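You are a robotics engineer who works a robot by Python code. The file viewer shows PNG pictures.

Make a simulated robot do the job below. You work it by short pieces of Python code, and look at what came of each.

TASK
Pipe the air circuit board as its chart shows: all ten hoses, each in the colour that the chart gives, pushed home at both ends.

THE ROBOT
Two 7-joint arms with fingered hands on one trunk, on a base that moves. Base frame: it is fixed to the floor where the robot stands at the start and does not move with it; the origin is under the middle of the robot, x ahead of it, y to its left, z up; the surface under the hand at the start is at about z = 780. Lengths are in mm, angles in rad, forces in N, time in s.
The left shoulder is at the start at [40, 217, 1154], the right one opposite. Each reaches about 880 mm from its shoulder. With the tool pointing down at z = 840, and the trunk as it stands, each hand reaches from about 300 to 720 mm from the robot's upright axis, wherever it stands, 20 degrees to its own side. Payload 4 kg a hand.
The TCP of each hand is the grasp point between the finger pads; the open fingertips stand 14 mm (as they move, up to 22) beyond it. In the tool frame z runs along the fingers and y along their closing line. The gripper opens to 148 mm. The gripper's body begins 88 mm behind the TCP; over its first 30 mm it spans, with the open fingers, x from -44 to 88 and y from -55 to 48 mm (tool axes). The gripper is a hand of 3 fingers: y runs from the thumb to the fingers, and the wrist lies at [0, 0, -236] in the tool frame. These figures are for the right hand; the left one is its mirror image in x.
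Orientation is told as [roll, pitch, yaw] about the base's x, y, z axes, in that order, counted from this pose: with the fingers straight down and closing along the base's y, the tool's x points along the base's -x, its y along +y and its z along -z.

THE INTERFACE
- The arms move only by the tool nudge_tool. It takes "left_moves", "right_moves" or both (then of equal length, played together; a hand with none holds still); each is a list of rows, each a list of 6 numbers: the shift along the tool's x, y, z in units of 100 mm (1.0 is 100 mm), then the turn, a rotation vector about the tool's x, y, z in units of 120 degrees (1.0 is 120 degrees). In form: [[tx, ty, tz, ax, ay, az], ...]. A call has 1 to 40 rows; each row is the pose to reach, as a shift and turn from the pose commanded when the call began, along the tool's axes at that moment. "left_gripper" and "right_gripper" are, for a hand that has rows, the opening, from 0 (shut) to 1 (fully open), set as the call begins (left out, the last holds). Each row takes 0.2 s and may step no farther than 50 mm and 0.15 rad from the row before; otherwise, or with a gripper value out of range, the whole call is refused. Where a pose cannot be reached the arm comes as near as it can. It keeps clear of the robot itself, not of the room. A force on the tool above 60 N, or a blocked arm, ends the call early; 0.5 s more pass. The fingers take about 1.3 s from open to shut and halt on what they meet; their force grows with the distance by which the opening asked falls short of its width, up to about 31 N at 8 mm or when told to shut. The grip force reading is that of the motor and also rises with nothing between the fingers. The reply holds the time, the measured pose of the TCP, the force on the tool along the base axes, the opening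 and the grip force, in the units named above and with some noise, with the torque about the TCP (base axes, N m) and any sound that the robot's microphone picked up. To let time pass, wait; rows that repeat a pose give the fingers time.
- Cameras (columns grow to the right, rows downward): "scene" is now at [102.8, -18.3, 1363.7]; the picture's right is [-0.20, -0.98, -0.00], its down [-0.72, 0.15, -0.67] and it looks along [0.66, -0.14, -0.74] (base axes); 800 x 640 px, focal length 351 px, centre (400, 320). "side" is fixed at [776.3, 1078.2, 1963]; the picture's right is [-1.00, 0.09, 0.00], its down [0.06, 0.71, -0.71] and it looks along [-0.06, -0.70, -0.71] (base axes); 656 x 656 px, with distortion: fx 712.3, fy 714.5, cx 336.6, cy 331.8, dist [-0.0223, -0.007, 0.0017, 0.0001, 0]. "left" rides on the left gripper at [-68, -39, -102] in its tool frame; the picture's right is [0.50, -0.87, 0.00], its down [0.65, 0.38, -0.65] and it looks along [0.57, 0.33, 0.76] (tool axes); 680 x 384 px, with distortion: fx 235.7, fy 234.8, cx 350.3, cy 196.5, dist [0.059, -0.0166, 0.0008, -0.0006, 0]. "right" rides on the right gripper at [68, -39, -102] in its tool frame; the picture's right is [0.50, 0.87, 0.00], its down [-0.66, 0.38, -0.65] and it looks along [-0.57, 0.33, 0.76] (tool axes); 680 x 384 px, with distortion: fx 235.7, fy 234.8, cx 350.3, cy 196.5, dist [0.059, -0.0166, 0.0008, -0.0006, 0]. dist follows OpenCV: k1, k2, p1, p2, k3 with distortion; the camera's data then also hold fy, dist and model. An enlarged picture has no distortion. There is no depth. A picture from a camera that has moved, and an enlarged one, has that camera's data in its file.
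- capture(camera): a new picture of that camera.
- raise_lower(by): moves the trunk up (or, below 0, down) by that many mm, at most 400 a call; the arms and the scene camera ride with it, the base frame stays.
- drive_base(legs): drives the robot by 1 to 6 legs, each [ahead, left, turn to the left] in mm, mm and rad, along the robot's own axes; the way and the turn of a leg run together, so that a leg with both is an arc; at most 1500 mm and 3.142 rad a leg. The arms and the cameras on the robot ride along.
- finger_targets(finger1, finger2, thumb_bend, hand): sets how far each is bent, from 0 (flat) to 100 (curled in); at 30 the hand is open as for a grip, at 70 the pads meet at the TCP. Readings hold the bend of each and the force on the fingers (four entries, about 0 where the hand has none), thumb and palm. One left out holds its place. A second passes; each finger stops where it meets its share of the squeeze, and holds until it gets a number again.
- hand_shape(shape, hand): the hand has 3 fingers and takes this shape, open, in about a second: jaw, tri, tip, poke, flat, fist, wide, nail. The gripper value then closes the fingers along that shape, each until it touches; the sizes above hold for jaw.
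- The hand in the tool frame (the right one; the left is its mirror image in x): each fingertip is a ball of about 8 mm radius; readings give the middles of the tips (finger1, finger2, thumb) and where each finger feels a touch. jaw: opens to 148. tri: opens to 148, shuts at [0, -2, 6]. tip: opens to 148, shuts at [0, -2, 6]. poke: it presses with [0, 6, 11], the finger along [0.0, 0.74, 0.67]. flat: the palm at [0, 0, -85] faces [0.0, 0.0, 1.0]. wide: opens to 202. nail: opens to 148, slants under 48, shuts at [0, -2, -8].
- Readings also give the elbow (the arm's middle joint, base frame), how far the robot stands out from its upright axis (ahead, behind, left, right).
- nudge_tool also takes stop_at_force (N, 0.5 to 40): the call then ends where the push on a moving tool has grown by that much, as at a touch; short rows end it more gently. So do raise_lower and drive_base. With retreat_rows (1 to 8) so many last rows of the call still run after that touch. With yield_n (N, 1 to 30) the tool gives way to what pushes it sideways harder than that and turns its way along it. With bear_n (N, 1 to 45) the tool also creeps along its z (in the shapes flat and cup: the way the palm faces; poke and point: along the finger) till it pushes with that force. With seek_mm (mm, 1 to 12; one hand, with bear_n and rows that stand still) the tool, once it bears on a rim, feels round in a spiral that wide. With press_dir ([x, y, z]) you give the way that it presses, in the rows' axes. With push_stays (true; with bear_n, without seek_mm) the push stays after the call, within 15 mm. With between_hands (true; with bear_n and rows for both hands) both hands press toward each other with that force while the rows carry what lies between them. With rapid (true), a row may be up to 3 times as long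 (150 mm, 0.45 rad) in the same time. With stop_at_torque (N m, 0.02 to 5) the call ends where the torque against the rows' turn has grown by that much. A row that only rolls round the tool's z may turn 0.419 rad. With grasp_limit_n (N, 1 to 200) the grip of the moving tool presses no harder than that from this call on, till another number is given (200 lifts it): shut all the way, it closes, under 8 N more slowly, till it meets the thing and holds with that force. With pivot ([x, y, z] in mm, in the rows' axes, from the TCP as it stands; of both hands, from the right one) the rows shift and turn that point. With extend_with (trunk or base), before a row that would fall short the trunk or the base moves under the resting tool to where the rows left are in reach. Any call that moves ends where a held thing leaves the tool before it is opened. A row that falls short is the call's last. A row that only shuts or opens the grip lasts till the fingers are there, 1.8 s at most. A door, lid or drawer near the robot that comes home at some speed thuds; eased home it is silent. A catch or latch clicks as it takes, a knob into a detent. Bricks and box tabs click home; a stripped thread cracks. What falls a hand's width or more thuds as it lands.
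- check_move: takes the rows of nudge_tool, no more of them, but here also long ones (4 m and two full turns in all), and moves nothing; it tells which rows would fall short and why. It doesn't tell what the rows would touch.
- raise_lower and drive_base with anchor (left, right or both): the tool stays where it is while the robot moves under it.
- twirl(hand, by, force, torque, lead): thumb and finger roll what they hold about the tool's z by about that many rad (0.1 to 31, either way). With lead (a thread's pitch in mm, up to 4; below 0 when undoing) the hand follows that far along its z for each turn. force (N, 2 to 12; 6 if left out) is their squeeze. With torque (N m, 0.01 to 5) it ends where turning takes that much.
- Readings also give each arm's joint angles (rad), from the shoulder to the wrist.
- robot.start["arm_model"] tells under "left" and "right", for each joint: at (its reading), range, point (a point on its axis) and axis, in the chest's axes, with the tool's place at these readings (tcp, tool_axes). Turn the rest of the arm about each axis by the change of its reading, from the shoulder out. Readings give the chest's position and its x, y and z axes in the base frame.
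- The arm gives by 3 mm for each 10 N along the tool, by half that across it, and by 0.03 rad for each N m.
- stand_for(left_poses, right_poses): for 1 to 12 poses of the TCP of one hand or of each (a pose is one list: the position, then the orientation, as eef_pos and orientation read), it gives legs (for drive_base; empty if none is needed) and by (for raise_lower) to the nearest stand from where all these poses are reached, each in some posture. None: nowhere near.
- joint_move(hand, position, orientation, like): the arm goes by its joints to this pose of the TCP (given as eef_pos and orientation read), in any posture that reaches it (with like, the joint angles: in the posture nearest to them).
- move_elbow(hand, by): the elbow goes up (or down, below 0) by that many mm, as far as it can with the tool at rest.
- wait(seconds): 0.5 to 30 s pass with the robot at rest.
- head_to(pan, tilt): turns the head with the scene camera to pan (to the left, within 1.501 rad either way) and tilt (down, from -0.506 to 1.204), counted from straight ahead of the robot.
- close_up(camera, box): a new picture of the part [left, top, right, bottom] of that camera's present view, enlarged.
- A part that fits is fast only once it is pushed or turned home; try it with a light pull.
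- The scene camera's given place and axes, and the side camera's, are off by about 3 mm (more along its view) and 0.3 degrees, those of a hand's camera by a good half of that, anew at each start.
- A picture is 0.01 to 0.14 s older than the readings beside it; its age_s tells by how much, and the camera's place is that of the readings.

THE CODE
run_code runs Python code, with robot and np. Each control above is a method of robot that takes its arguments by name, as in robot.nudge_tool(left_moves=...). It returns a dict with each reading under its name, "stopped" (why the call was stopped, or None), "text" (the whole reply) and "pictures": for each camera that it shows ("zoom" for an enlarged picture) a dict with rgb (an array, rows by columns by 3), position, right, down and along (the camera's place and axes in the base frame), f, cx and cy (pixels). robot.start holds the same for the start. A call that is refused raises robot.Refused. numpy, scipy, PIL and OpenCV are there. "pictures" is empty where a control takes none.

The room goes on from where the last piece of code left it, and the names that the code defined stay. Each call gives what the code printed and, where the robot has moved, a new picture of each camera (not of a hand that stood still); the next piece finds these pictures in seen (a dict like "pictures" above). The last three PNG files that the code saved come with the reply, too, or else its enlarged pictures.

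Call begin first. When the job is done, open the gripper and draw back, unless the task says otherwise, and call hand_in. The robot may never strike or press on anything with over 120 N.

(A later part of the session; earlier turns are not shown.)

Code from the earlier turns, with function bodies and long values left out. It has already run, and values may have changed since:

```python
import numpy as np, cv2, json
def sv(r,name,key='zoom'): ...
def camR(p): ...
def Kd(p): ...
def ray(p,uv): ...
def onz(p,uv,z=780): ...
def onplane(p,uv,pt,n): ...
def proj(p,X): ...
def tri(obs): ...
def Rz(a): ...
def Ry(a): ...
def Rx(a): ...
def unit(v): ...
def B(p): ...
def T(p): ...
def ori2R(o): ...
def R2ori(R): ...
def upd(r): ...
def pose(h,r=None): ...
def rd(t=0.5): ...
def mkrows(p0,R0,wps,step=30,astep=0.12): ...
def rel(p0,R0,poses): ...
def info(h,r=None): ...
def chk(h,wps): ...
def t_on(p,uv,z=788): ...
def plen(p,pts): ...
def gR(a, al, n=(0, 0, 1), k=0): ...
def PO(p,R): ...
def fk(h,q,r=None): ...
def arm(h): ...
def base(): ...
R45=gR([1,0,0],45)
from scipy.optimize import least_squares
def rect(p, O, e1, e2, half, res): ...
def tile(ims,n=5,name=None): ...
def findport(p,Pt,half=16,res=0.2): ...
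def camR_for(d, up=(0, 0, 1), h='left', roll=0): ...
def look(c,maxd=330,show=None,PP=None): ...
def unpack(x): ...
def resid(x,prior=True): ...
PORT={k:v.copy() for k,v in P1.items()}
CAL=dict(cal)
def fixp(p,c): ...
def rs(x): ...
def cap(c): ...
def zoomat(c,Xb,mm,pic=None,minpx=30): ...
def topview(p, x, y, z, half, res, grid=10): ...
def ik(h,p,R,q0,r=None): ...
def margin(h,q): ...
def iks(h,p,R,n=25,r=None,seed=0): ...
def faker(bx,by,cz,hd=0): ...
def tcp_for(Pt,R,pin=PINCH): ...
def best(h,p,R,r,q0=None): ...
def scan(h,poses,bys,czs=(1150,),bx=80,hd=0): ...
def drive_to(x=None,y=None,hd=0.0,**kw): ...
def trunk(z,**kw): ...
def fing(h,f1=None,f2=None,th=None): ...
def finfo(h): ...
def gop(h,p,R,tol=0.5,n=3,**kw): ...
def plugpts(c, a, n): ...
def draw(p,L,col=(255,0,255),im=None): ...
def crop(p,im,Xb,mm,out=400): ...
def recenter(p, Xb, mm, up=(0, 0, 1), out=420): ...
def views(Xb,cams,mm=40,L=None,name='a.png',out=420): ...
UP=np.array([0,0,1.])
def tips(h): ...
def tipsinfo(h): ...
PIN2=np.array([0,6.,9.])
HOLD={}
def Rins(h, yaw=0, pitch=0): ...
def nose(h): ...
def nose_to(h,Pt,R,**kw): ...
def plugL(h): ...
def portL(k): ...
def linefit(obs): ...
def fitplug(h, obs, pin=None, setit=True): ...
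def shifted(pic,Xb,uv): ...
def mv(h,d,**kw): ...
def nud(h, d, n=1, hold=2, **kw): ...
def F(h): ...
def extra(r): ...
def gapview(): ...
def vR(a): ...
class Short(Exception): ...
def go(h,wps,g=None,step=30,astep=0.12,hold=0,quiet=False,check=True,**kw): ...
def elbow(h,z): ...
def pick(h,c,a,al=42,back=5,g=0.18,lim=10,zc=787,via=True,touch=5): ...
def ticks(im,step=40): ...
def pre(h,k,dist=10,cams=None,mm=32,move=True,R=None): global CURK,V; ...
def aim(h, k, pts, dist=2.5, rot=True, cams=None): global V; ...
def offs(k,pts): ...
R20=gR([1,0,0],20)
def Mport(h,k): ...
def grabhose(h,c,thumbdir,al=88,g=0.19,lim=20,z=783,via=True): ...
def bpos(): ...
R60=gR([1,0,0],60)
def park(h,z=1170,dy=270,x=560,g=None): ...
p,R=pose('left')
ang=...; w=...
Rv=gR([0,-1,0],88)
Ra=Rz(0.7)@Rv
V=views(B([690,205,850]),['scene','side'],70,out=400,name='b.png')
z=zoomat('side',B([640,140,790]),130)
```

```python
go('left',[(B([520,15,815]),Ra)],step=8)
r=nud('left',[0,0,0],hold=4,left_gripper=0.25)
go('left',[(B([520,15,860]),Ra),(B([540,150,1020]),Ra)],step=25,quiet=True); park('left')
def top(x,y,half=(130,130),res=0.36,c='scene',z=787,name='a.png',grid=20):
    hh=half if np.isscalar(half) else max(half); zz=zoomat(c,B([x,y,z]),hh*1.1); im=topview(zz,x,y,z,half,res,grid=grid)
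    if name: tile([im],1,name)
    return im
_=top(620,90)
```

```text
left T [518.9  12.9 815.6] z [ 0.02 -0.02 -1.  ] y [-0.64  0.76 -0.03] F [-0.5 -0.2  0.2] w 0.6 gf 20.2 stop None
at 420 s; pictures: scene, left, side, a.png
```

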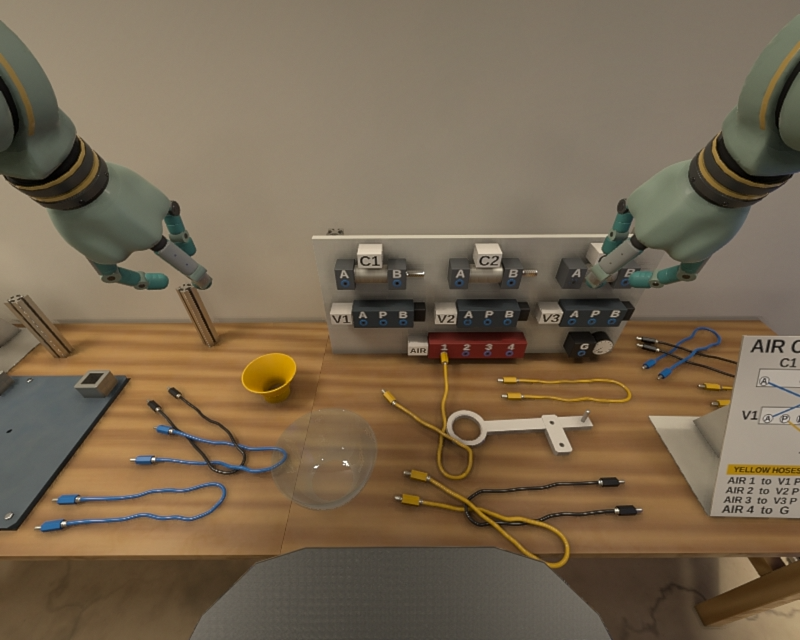

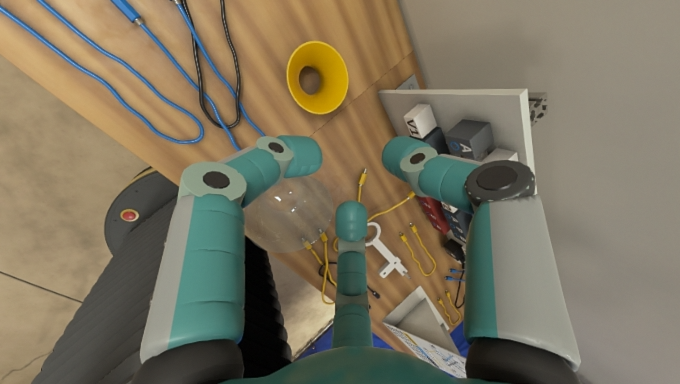

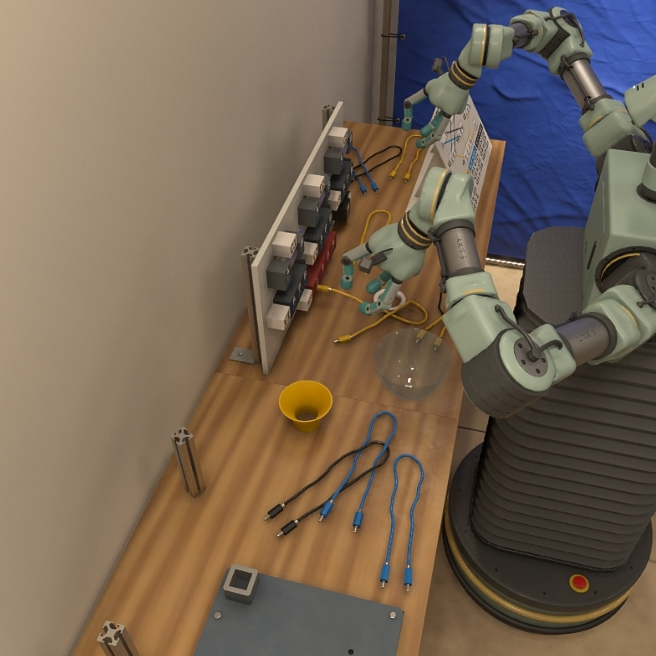

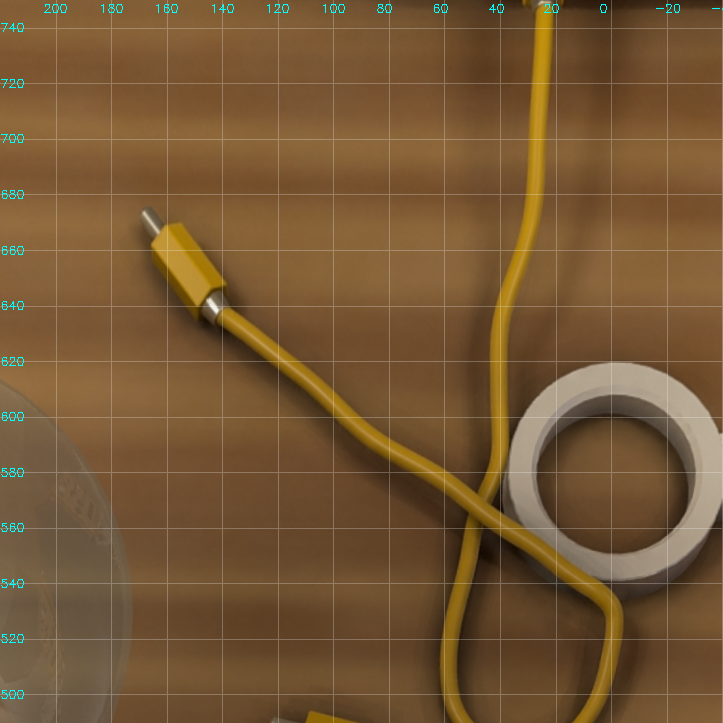

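```python
go('left',[(B([480,480,1170]),R60)],quiet=True); go('right',[(B([520,-160,1170]),R60)],quiet=True)
D2=cap('side'); SIDE={}; ims=[]
for k in PORT:
    if k=='A1': continue
    z=zoomat('side',B(PORT[k]),25,D2); v=recenter(z,B(PORT[k]),12,out=120)
    im=v['rgb'].astype(np.float32); bl=np.clip((im[...,2]-im[...,0])/(im.sum(2)+60),0.02,0.2)
    tp=np.zeros((120,120),np.float32)
    ring=lambda r: np.round((proj(v,np.array([B(PORT[k]+[0,r*np.cos(t),r*np.sin(t)]) for t in np.linspace(0,6.283,40)]))-0.5)*16).astype(np.int32)
    cv2.fillPoly(tp,[ring(7.8)],1,cv2.LINE_8,4); cv2.fillPoly(tp,[ring(5.5)],0,cv2.LINE_8,4); tp=cv2.GaussianBlur(tp,(0,0),1.5)[15:105,35:85]
    m=cv2.matchTemplate(bl,tp,cv2.TM_CCOEFF_NORMED); _,sc,_,(i,j)=cv2.minMaxLoc(m); d=np.array([i-35,j-15])*24/119
    if sc>0.6: SIDE[k]=d
    vis=v['rgb'].copy(); cv2.polylines(vis,[ring(7.8)+np.array([i-35,j-15])*16],True,(255,0,255),1,cv2.LINE_AA,4); cv2.putText(vis,'%s %.2f'%(k,sc),(0,12),0,0.4,(255,255,0)); ims.append(vis)
tile(ims,10,'b.png'); print({k:v.round(1).tolist() for k,v in SIDE.items()})
Rg=gR([0.81,0.59,0],40)
scan('right',[(tcp_for([653,152,788],Rg),Rg),(tcp_for(PORT['V1P']-[14,0,0],R45),R45),(tcp_for(PORT['V1P']-[24,0,0],R20),R20)],[129,200,280],(1180,))
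```

```text
{'C1A': [-0.2, 0.2], 'C1B': [-0.4, 0.6], 'C2A': [-0.6, 1.2], 'V1A': [-0.4, 0.4], 'V1P': [-0.4, 0.4], 'V1B': [-0.4, 0.6], 'V2A': [-0.6, 1.0], 'V2P': [-0.8, 1.2], 'A2': [-0.6, 1.4], 'A3': [-0.8, 1.6], 'C2B': [-0.8, 1.4], 'C3A': [-0.8, 1.6], 'V2B': [-1.0, 1.4], 'V3A': [-0.8, 1.4], 'V3P': [-0.8, 1.4], 'V3B': [-1.0, 1.8], 'A4': [-0.8, 1.6], 'G': [-1.0, 2.0]}
right 129 1180 ok  m0.64 j3 q7 -1.5 el[ 450 -200 1069] | ok  m0.46 j2 q7 -1.0 el[ 486  -80 1202] | ok  m0.49 j2 q7 -0.6 el[ 481  -91 1121]
right 200 1180 ok  m0.68 j3 q7 -1.6 el[ 421 -191 1069] | ok  m0.55 j3 q7 -1.0 el[ 480  -76 1206] | ok  m0.58 j3 q7 -0.6 el[ 474  -89 1124]
right 280 1180 ok  m0.71 j4 q7 -1.9 el[ 377 -170 1069] | ok  m0.54 j3 q7 -1.1 el[ 460  -68 1205] | ok  m0.58 j3 q7 -0.7 el[ 449  -85 1125]
at 423 s; pictures: scene, right, left, side, b.png
```

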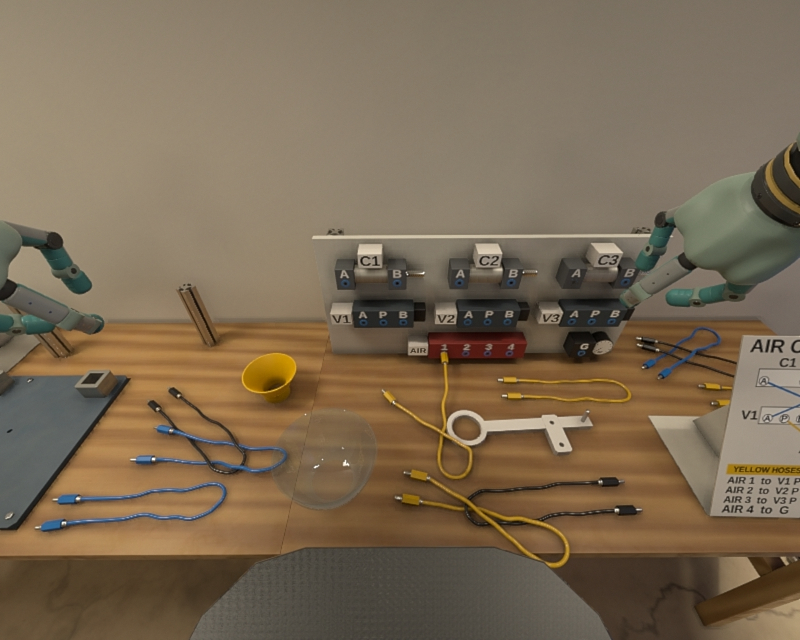

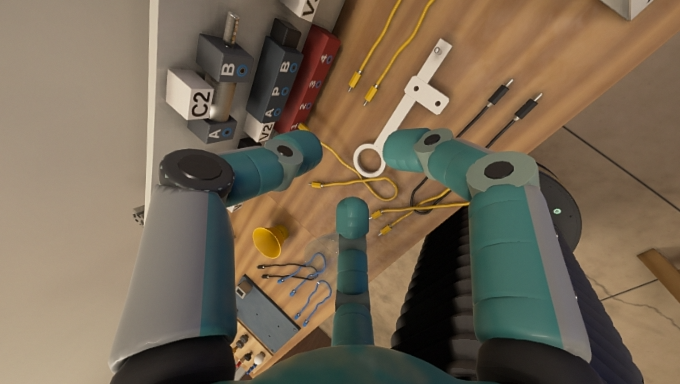

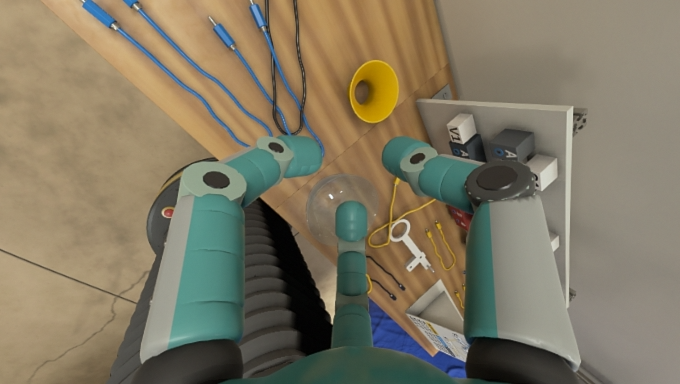

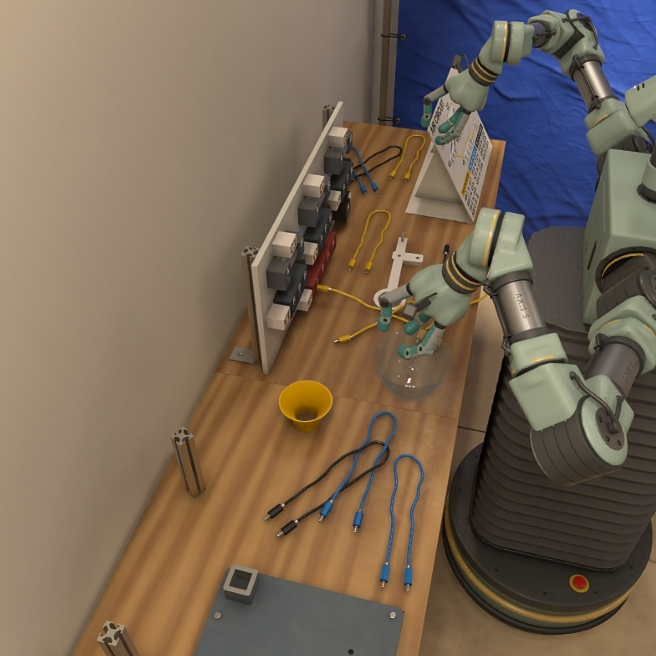

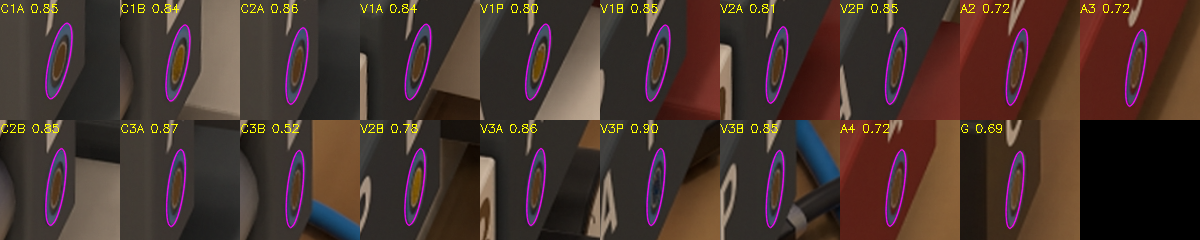

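```python
SIDE['A1']=np.array([-0.62,1.3])
tg={}
for k,d in SIDE.items():
    v=unit(B(PORT[k])-D2['position']); rt=unit(np.cross(v,UP)); dn=np.cross(v,rt); tg[k]=proj(D2,B(PORT[k])+rt*d[0]+dn*d[1])
rawD=robot.capture(camera='side')['pictures']['side']
def rs(x):
    CAL['side']=(x[:3],x[3:]); q=fixp(rawD,'side'); out=[]
    for k,uv in tg.items(): out+=list((proj(q,B(PORT[k]))-uv)*2.4/0.2)
    return np.r_[out,x[:3]/4,x[3:]/0.005]
s=least_squares(rs,np.r_[CAL['side'][0],CAL['side'][1]],x_scale=[1,1,1,.001,.001,.001]); print('side resid mm',np.abs(rs(s.x)[:-6]).max()*0.2,CAL['side'])
def autoport(v,k,search=6):
    im=v['rgb'].astype(np.float32); bl=np.clip((im[...,2]-im[...,0])/(im.sum(2)+60),0.02,0.2); H,W=bl.shape
    ring=lambda r: np.round((proj(v,np.array([B(PORT[k]+[0,r*np.cos(t),r*np.sin(t)]) for t in np.linspace(0,6.283,40)]))-0.5)*16).astype(np.int32)
    tp=np.zeros((H,W),np.float32); cv2.fillPoly(tp,[ring(7.8)],1,cv2.LINE_8,4); cv2.fillPoly(tp,[ring(5.5)],0,cv2.LINE_8,4); tp=cv2.GaussianBlur(tp,(0,0),1.5)
    q=ring(9.5)//16; x0,y0=np.maximum(q.min(0),0); x1,y1=np.minimum(q.max(0),[W,H]); n=int(search*v['f']/np.linalg.norm(B(PORT[k])-v['position']))
    blp=cv2.copyMakeBorder(bl,n,n,n,n,cv2.BORDER_CONSTANT,value=0.02)
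    m=cv2.matchTemplate(blp[y0:y1+2*n,x0:x1+2*n],tp[y0:y1,x0:x1],cv2.TM_CCOEFF_NORMED); _,sc,_,(i,j)=cv2.minMaxLoc(m)
    return np.array([i-n,j-n],float),sc
def pre(h,k,dist=6,cams=None,mm=30,move=True,R=None):
    global V,CURK
    if move:
        R=Rins(h) if R is None else R; nose_to(h,PORT[k]-[dist,0,0],R,step=15,astep=0.08,tol=1.5,n=1)
    rd(); CURK=k
    V=views(B(nose(h)-[18,0,0]),cams or [h,'side'],mm,None,name=None,out=480); ims=[]
    p,R=pose(h); n=p+R@HOLD[h]['nose']
    for c,v in V.items():
        if c!='side':
            d,sc=autoport(v,k)
            if sc>0.55: v['cx']+=d[0]; v['cy']+=d[1]
            print(c,'port shift',d,round(sc,2),end=' ')
        print(c,'port',proj(v,B(PORT[k])).round(),'nose',proj(v,n).round(),'crimp',proj(v,n-46*R@HOLD[h]['ax']).round())
        ims.append(draw(v,portL(k)[1:],col=(255,80,255)))
    tile(ims,3,'a.png')
def prior(h):
    s=1 if h=='right' else -1; HOLD[h]=dict(ax=unit([0.04*s,-0.745,0.665]),nose=np.array([2.0*s,-14,27.5]))
drive_to(75,200)
go('right',[(tcp_for([600,80,1000],Rg),Rg)],quiet=True)
pick('right',(653,152.5),(0.81,0.59),al=41); prior('right'); Ri=Rins('right')
go('right',[(tcp_for([655,150,870],Rg,PIN2),Rg),(B(PORT['V1P']+[-35,0,0])-Ri@HOLD['right']['nose'],Ri)],step=15,astep=0.08)
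pre('right','V1P',6); arm('right')
```

```text
side resid mm 0.41690261599171663 (array([-4.65, -4.46,  9.01]), array([0.  , 0.  , 0.01]))
base [ 72.4 198.4] -0.001 chest z 1184.0
down: tips z [789.9 789.4 812.7] F [ 0.8 -0.6  2.9]
right bend [68.0, 69.0, 73.0] tips [[11.1, 3.9, 4.9], [-11.1, 2.9, 5.2], [0.0, -2.5, 2.7]] ff [7.3, 8.0, 0.0, 0.1, 0.1, 0.1] gf 9.7 [('right_touch', [[7.1, 6.2, 9.9], [-6.5, 4.6, 9.2], None])]
right T [684.2 164.4 928.9] z [ 0.67  0.02 -0.74] y [-0.74 -0.03 -0.67] F [ 0.6 -0.5 -0.7] w 6.9 gf 9.9 stop None
right port shift [-8.  6.] 0.92 right port [363. 152.] nose [343. 179.] crimp [ 39. 362.]
side port [ 61. 211.] nose [103. 212.] crimp [454. 283.]
right q [1.372, 0.337, -1.534, 1.681, 1.168, -1.653, -1.267] elbow [ 462. -107. 1117.] wrist [ 554.  157. 1108.]
at 446 s; pictures: scene, right, left, side, a.png
```

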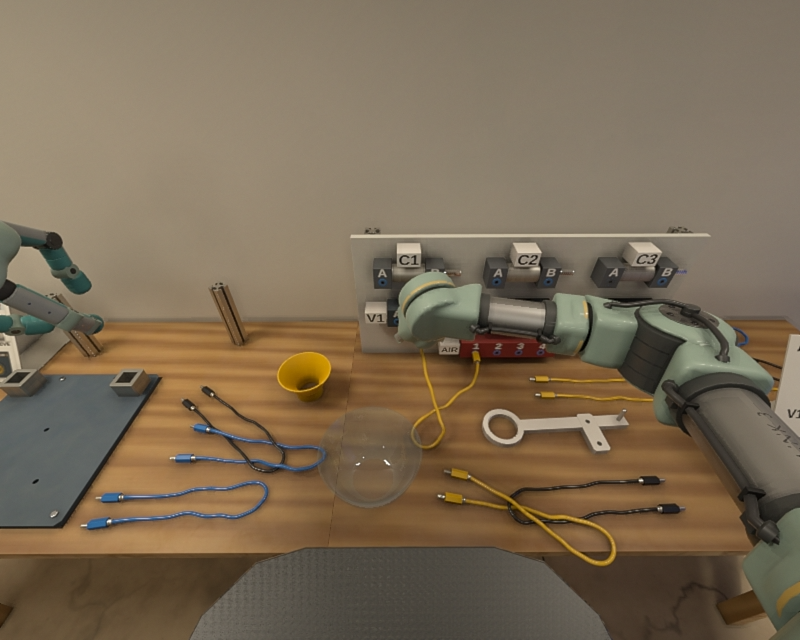

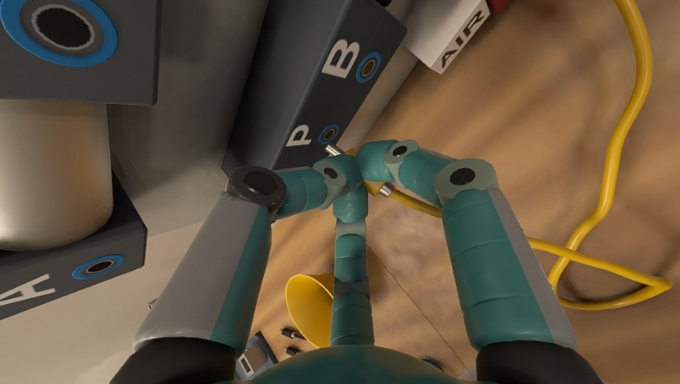

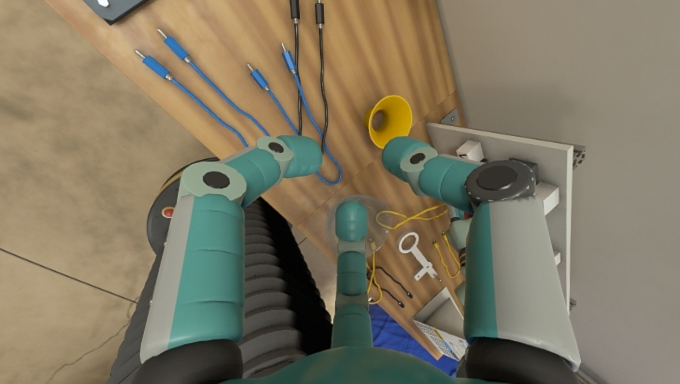

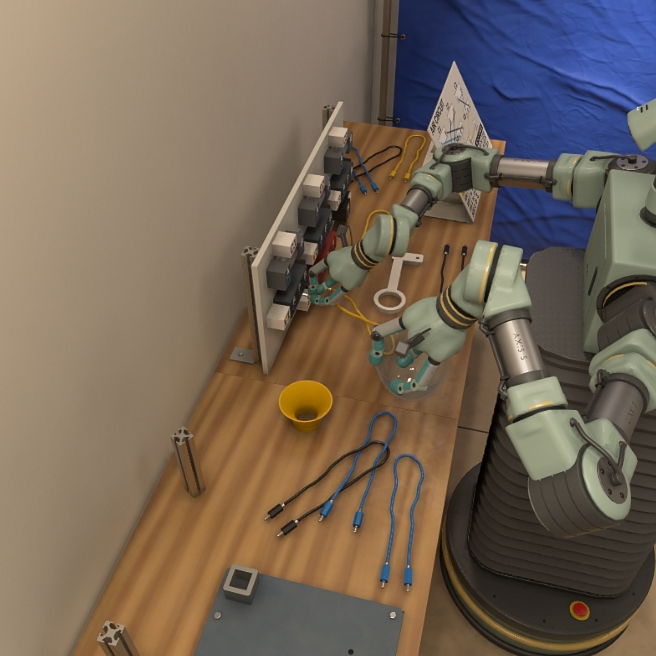

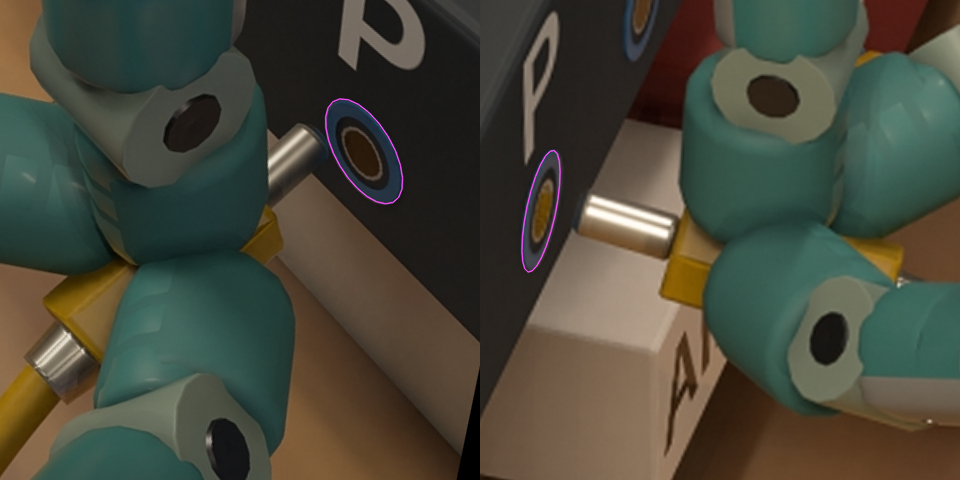

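```python
def aim(h,k,pts,dist=2.0,rot=True,view=True):
    global V
    obs=[(V[c],uv,s) for c,ps in pts.items() for uv,s in ps]
    fitplug(h,obs,pin=np.array([0.7 if h=='right' else -0.7,5,9.]))
    R=Rins(h) if rot else pose(h)[1]; print('tool z',T(R[:,2]))
    go(h,[(B(PORT[k]-[dist,0,0])-R@HOLD[h]['nose'],R)],step=4,astep=0.04,hold=2,quiet=True); print('nose-port',nose(h)-PORT[k])
    if view: fineview(h,k,list(pts))
def fineview(h,k,cams):
    global V
    V=views(B(PORT[k]-[6,0,0]),cams,16,None,name=None,out=400); ims=[]
    for c,v in V.items():
        if c!='side':
            d,sc=autoport(v,k)
            if sc>0.55: v['cx']+=d[0]; v['cy']+=d[1]
        L=portL(k)[1:]+[[B(PORT[k]),B(PORT[k]-[14,0,0])]]
        ims.append(draw(v,L,col=(255,80,255))); print(c,'port',proj(v,B(PORT[k])).round())
    tile(ims,3,'a.png')
aim('right','V1P',dict(right=[((311,141),0.4),((46,380),46)],side=[((103,213),0.4),((190,238),12)]))
```

```text
nose [ -3.04 -16.01  24.02] ax [-0.1  -0.82  0.56] world [742.2  166.73 920.46] [0.98 0.14 0.13] res 0.72
tool z [ 0.56 -0.06 -0.83]
right T [715.1 164.  928.9] z [ 0.64  0.01 -0.76] y [-0.76 -0.   -0.64] F [0.2 0.2 1. ] w 0.1 gf 0.1 stop stopped in row 3 (right hand): the held thing left the tool; the commanded pose is now the measured one
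Traceback (most recent call last):
  File "code64", line 19, in <module>
    aim('right','V1P',dict(right=[((311,141),0.4),((46,380),46)],side=[((103,213),0.4),((190,238),12)]))
    ~~~^^^^^^^^^^^^^^^^^^^^^^^^^^^^^^^^^^^^^^^^^^^^^^^^^^^^^^^^^^^^^^^^^^^^^^^^^^^^^^^^^^^^^^^^^^^^^^^^^
  File "code64", line 7, in aim
    go(h,[(B(PORT[k]-[dist,0,0])-R@HOLD[h]['nose'],R)],step=4,astep=0.04,hold=2,quiet=True); print('nose-port',nose(h)-PORT[k])
    ~~^^^^^^^^^^^^^^^^^^^^^^^^^^^^^^^^^^^^^^^^^^^^^^^^^^^^^^^^^^^^^^^^^^^^^^^^^^^^^^^^^^^^^
  File "code46", line 18, in go
    if r['stopped'] and 'as much as was asked' not in r['stopped']: info(h); raise Short(r['stopped'])
                                                                             ^^^^^^^^^^^^^^^^^^^^^^^^^
Short: stopped in row 3 (right hand): the held thing left the tool; the commanded pose is now the measured one
at 447 s; pictures: scene, right, side
```

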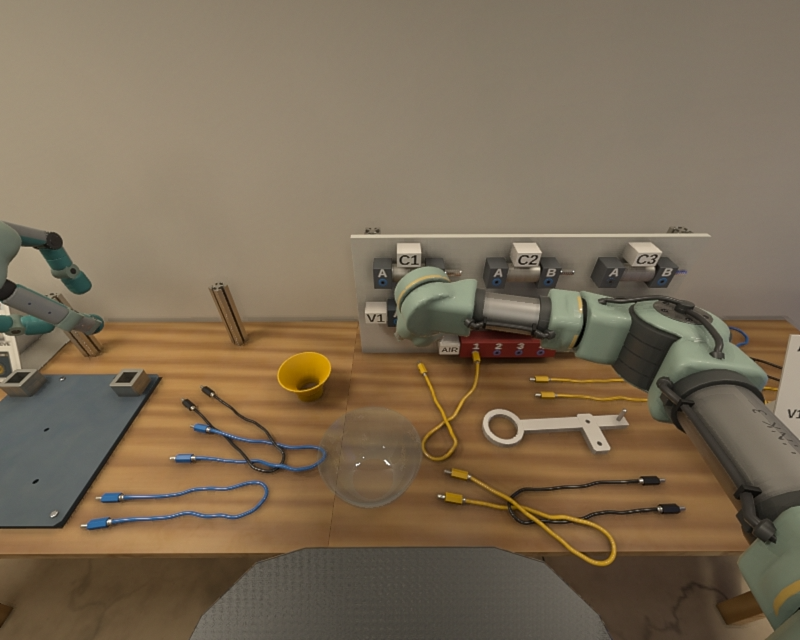

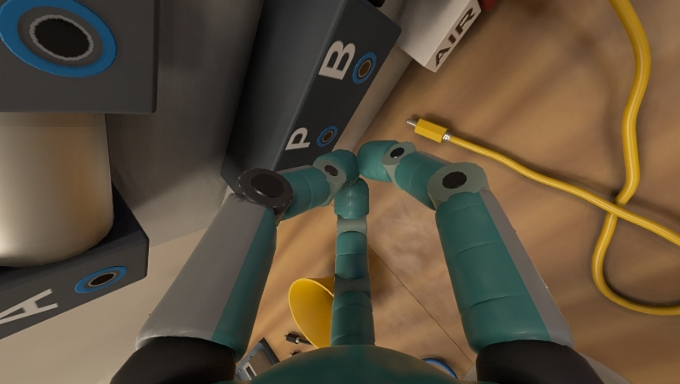

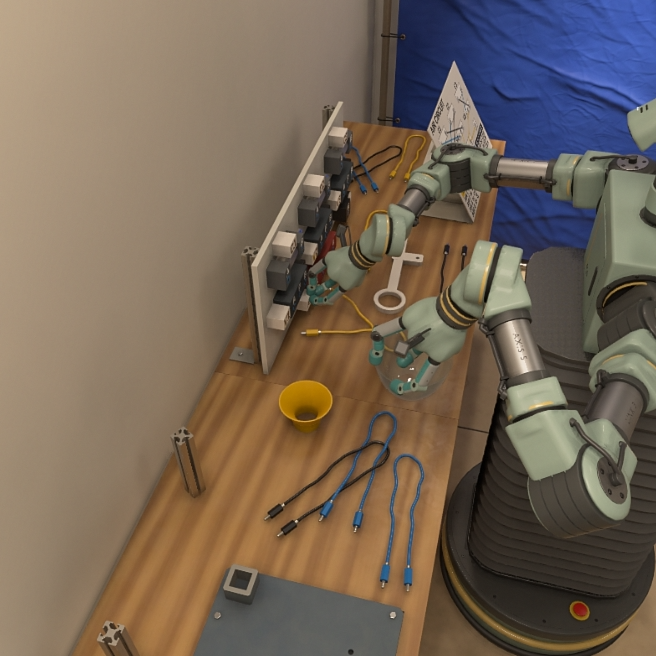

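```python
r=nud('right',[-60,0,10],n=3,hold=0,right_gripper=0.2)
go('right',[(B([600,-20,1000]),R45)],quiet=True)
tile([top(720,160,50,0.2,name=None,grid=10),top(720,160,50,0.2,c='side',name=None,grid=10)],2,'a.png')
```

```text
at 450 s; pictures: scene, right, side, a.png
```

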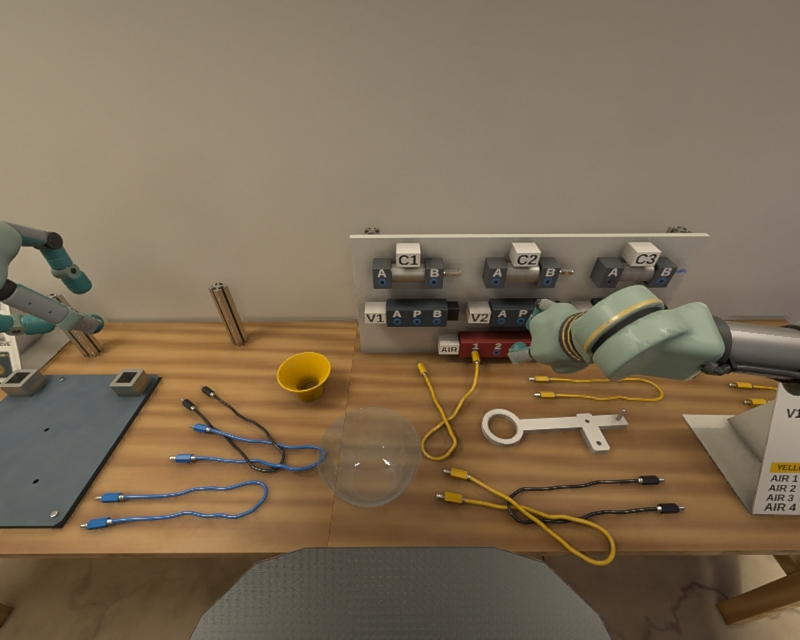

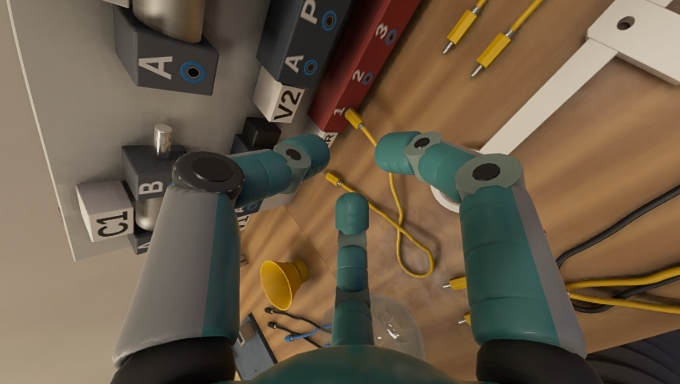

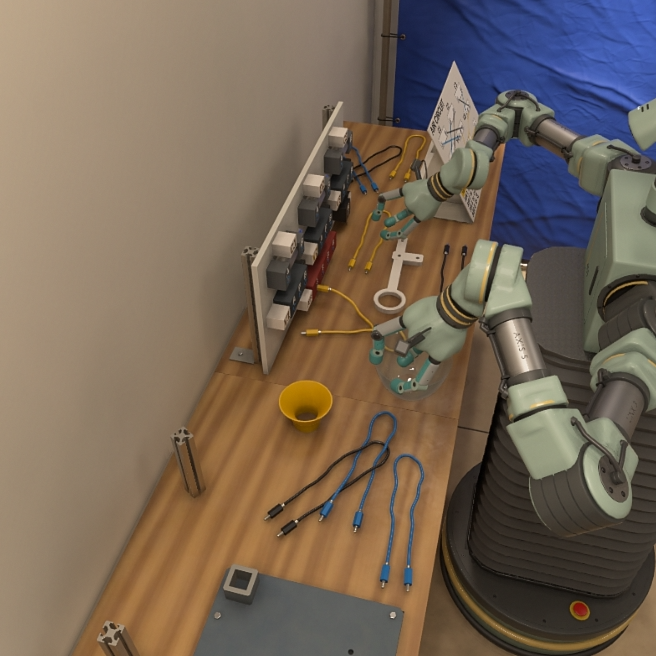

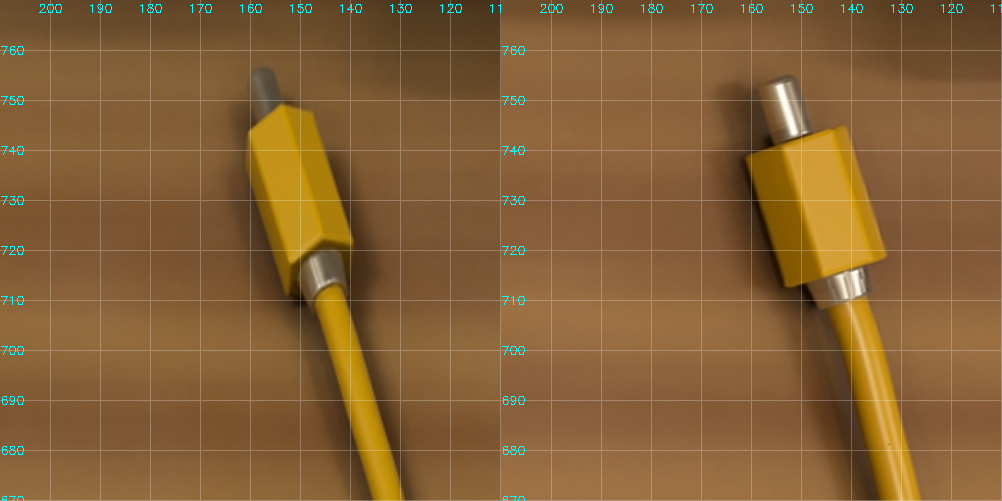

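```python
h='right'; a=unit([0.96,0.28,0]); Rg=gR(a,40); P=np.array([729.5,149.8,0])-a*4
go(h,[(tcp_for(P+[-60,0,900],Rg),Rg),(tcp_for(P+[0,0,815],Rg),Rg)],g=0.17,quiet=True)
gop(h,tcp_for(P+[0,0,801],Rg),Rg,tol=0.7,n=2)
r=go(h,[(tcp_for(P+[0,0,778],Rg),Rg)],step=1.5,stop_at_force=5,quiet=True); tipsinfo(h)
r=nud(h,[0,0,-4],n=2); print(F(h)); tipsinfo(h)
r=nud(h,[0,0,0],hold=7,right_gripper=0.0,grasp_limit_n=13); print(F(h)); finfo(h); tipsinfo(h)
r=fing(h,th=60); print(F(h)); finfo(h); tipsinfo(h)
V=views(B([729,150,788]),['right','side'],35)
```

```text
tipsT [[728.7, 130.6, 788.0], [719.7, 164.0, 788.3], [743.0, 153.6, 811.8]] touchT [[729.9, 126.7, 779.8], [718.2, 166.8, 779.3], None]
[-1.02 -0.75  8.96]
  tipsT [[730.2, 131.0, 788.3], [720.1, 165.3, 787.9], [742.8, 153.5, 811.2]] touchT [[730.2, 128.1, 780.0], [718.1, 166.7, 780.4], None]
[0.34 0.07 5.25]
right bend [69.0, 70.0, 69.0] tips [[11.1, 2.1, 4.2], [-11.2, 2.1, 4.2], [0.4, -6.2, 4.0]] ff [10.6, 10.6, 0.0, 0.0, 7.4, 0.0] gf 12.7 [('right_touch', [[6.2, 4.2, 6.6], [-5.7, 4.0, 6.7], [-0.3, -2.1, 6.4]])]
  tipsT [[731.5, 139.6, 792.8], [725.3, 161.0, 792.8], [733.4, 151.3, 799.3]] touchT [[730.6, 144.4, 789.7], [727.5, 155.9, 789.7], [732.5, 151.7, 794.6]]
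[ 0.62 -0.17  3.15]
right bend [70.0, 70.0, 61.0] tips [[10.9, 1.0, 3.3], [-10.8, 1.5, 4.3], [0.0, -22.2, 3.9]] ff [7.6, 7.2, 0.0, 0.0, 0.0, 0.0] gf 7.3 [('right_touch', [[5.9, 2.5, 6.2], [-6.6, 3.1, 6.8], None])]
  tipsT [[731.1, 139.0, 792.2], [725.4, 160.0, 791.2], [742.8, 153.8, 809.6]] touchT [[730.9, 144.2, 789.2], [727.4, 156.2, 788.4], None]
at 463 s; pictures: scene, right, side, a.png
```

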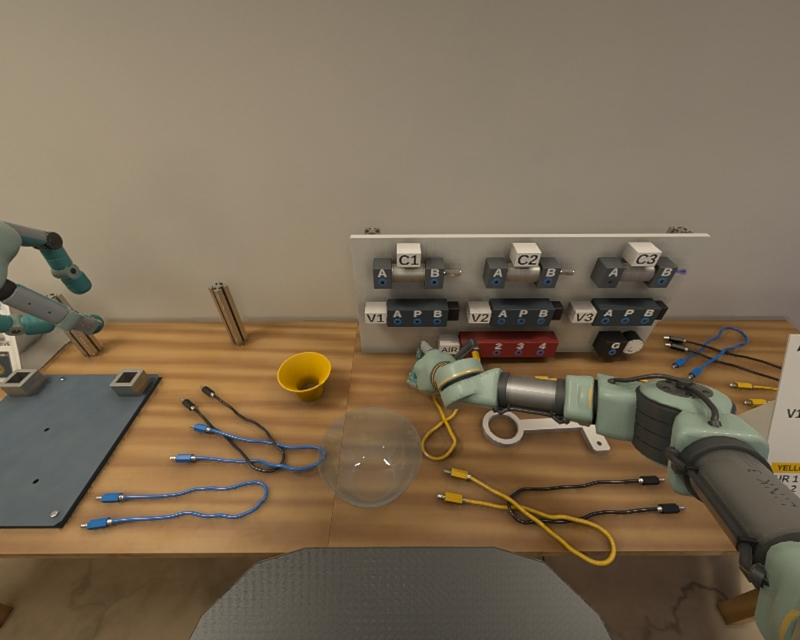

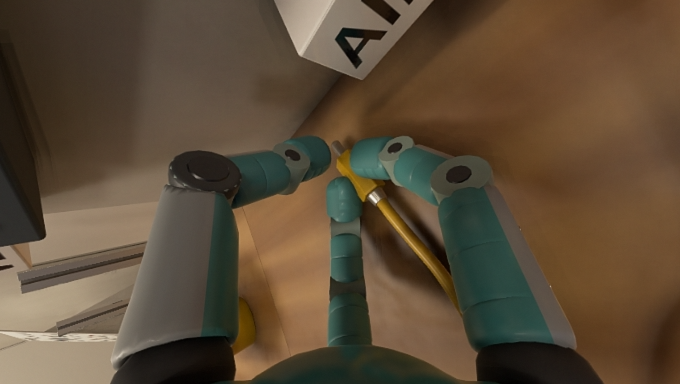

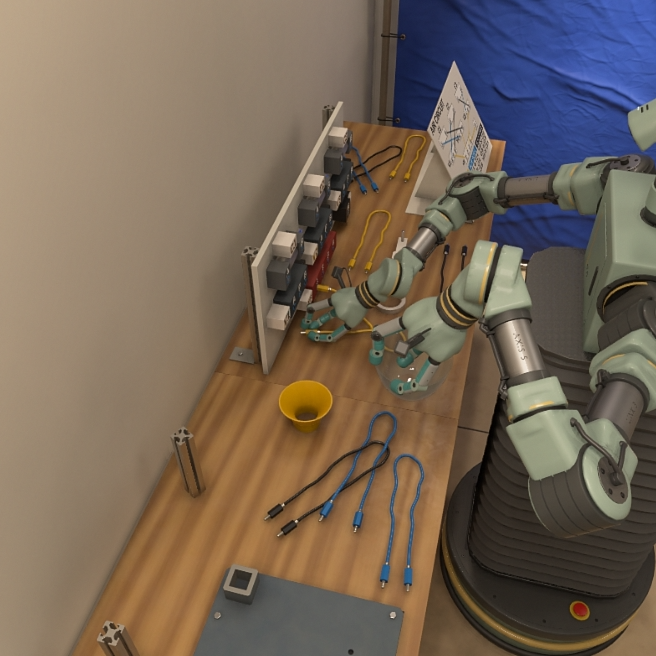

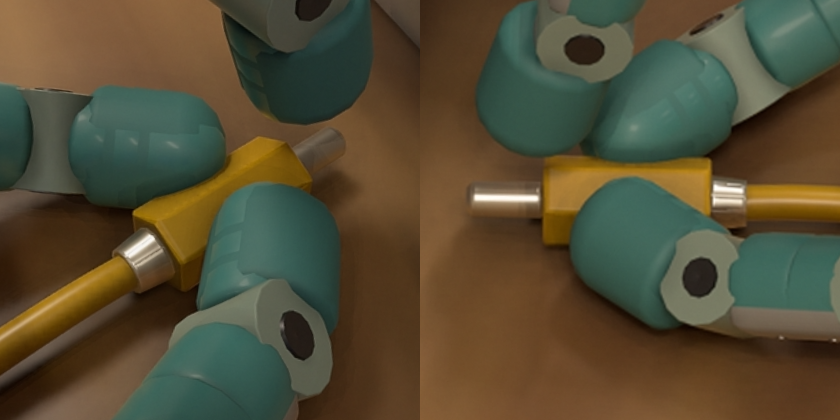

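```python
for i in range(4):
    r=nud(h,[0,0,-3],n=1,hold=3); print(F(h).round(1),r['right_finger forces'][:2]); tipsinfo(h)
    if F(h)[2]>18: break
r=nud(h,[0,0,30],n=6,hold=2); finfo(h); print(r['stopped'])
rd(5); finfo(h)
p,R=pose(h); V=views(p+R@PIN2,['right','side'],35)
```

```text
[-0.8 -0.4  5. ] [8.7, 8.5]
  tipsT [[733.6, 138.8, 792.5], [726.5, 159.7, 793.0], [743.9, 153.5, 810.0]] touchT [[731.6, 143.6, 789.8], [728.9, 154.6, 789.3], None]
[-1.6 -0.6  7.8] [9.7, 9.6]
  tipsT [[733.2, 138.8, 790.9], [726.0, 160.4, 791.1], [743.1, 153.6, 808.1]] touchT [[731.1, 143.9, 789.7], [728.5, 154.2, 788.9], None]
[-2.6 -0.6 10.4] [10.7, 10.6]
  tipsT [[732.3, 139.2, 791.8], [725.6, 159.0, 791.7], [742.8, 152.8, 806.6]] touchT [[731.6, 141.9, 788.3], [727.2, 154.6, 789.6], None]
[-4.  -0.9 11.3] [8.9, 8.6]
  tipsT [[733.0, 138.2, 792.7], [726.9, 160.0, 791.7], [742.3, 153.3, 805.7]] touchT [[731.0, 142.9, 790.0], [727.7, 155.6, 790.5], None]
right bend [70.0, 70.0, 60.0] tips [[11.4, -0.1, 2.8], [-12.0, -0.2, 2.7], [0.0, -22.7, 3.4]] ff [3.9, 3.8, 0.1, 0.0, 0.0, 0.0] gf 3.7 [('right_touch', [[5.4, 2.4, 6.6], [-6.5, 2.0, 6.0], None])]
None
right bend [70.0, 70.0, 60.0] tips [[11.4, -0.1, 2.8], [-12.0, -0.2, 2.7], [0.0, -22.7, 3.4]] ff [4.0, 3.9, 0.0, 0.0, 0.0, 0.0] gf 3.7 [('right_touch', [[6.5, 2.4, 5.9], [-5.8, 1.5, 6.2], None])]
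at 473 s; pictures: scene, right, side, a.png
```

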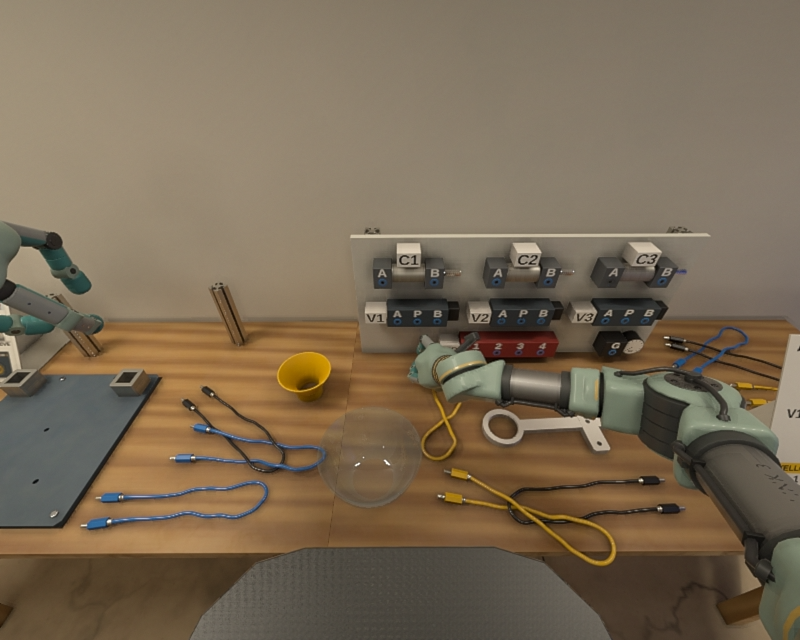

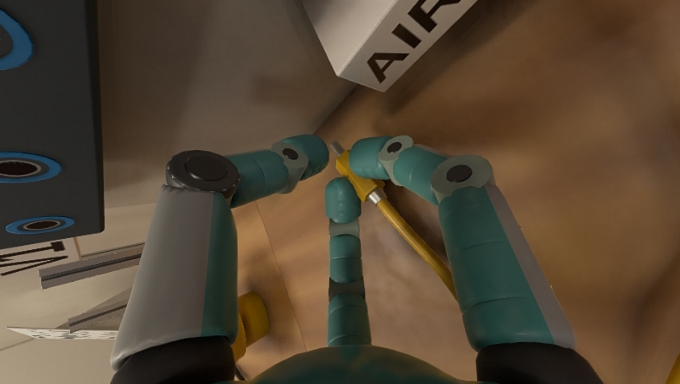

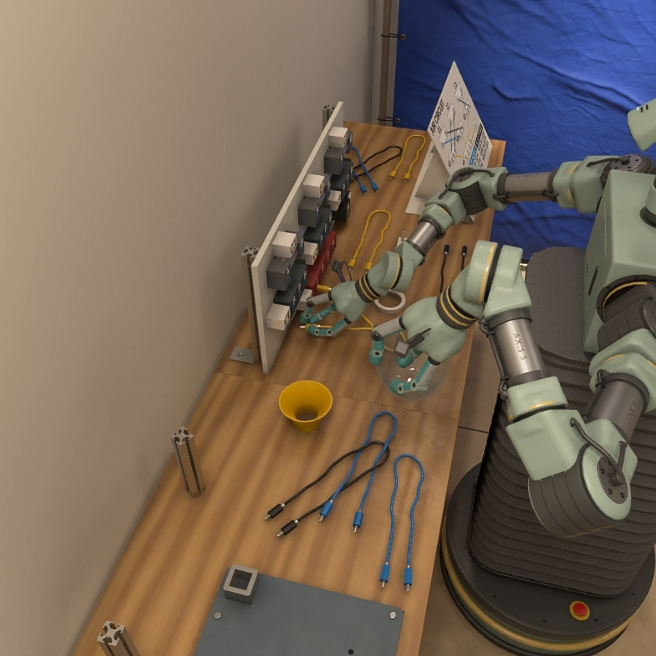

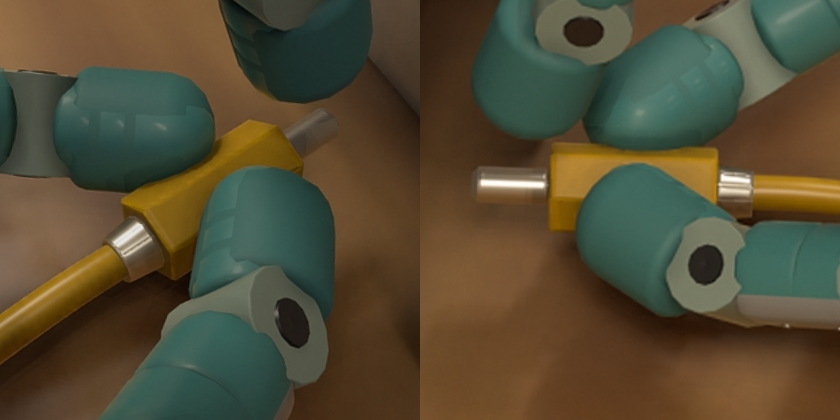

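```python
HOLD[h]=dict(ax=unit([0,-0.66,0.75]),nose=np.array([0.5,-14,27.]))
p,R=pose(h); Ri=Rins(h)
go(h,[(p+B([-45,0,10]),R),(B(PORT['V1P']+[-35,0,0])-Ri@HOLD[h]['nose'],Ri)],step=12,astep=0.06); finfo(h)
pre(h,'V1P',8); finfo(h)
```

```text
right T [683.3 165.7 924.5] z [ 0.75 -0.   -0.66] y [-0.66  0.   -0.75] F [-0.6 -1.4  0.2] w 10.4 gf 4.2 stop None
right bend [70.0, 70.0, 60.0] tips [[11.4, -0.1, 2.8], [-10.9, 1.1, 2.8], [0.0, -22.7, 3.4]] ff [4.3, 4.1, 0.1, 0.1, 0.1, 0.0] gf 4.2 [('right_touch', [[6.3, 2.2, 7.2], [-5.5, 1.2, 8.7], None])]
right port shift [-9. -6.] 0.81 right port [357. 128.] nose [327. 161.] crimp [ 56. 368.]
side port [ 38. 209.] nose [103. 212.] crimp [454. 285.]
right bend [70.0, 70.0, 60.0] tips [[11.4, -0.1, 2.8], [-10.9, 1.1, 2.8], [0.0, -22.7, 3.4]] ff [4.4, 4.3, 0.0, 0.1, 0.0, 0.0] gf 3.9 [('right_touch', [[6.4, 3.0, 9.4], [-6.2, 1.9, 8.8], None])]
at 478 s; pictures: scene, right, side, a.png
```

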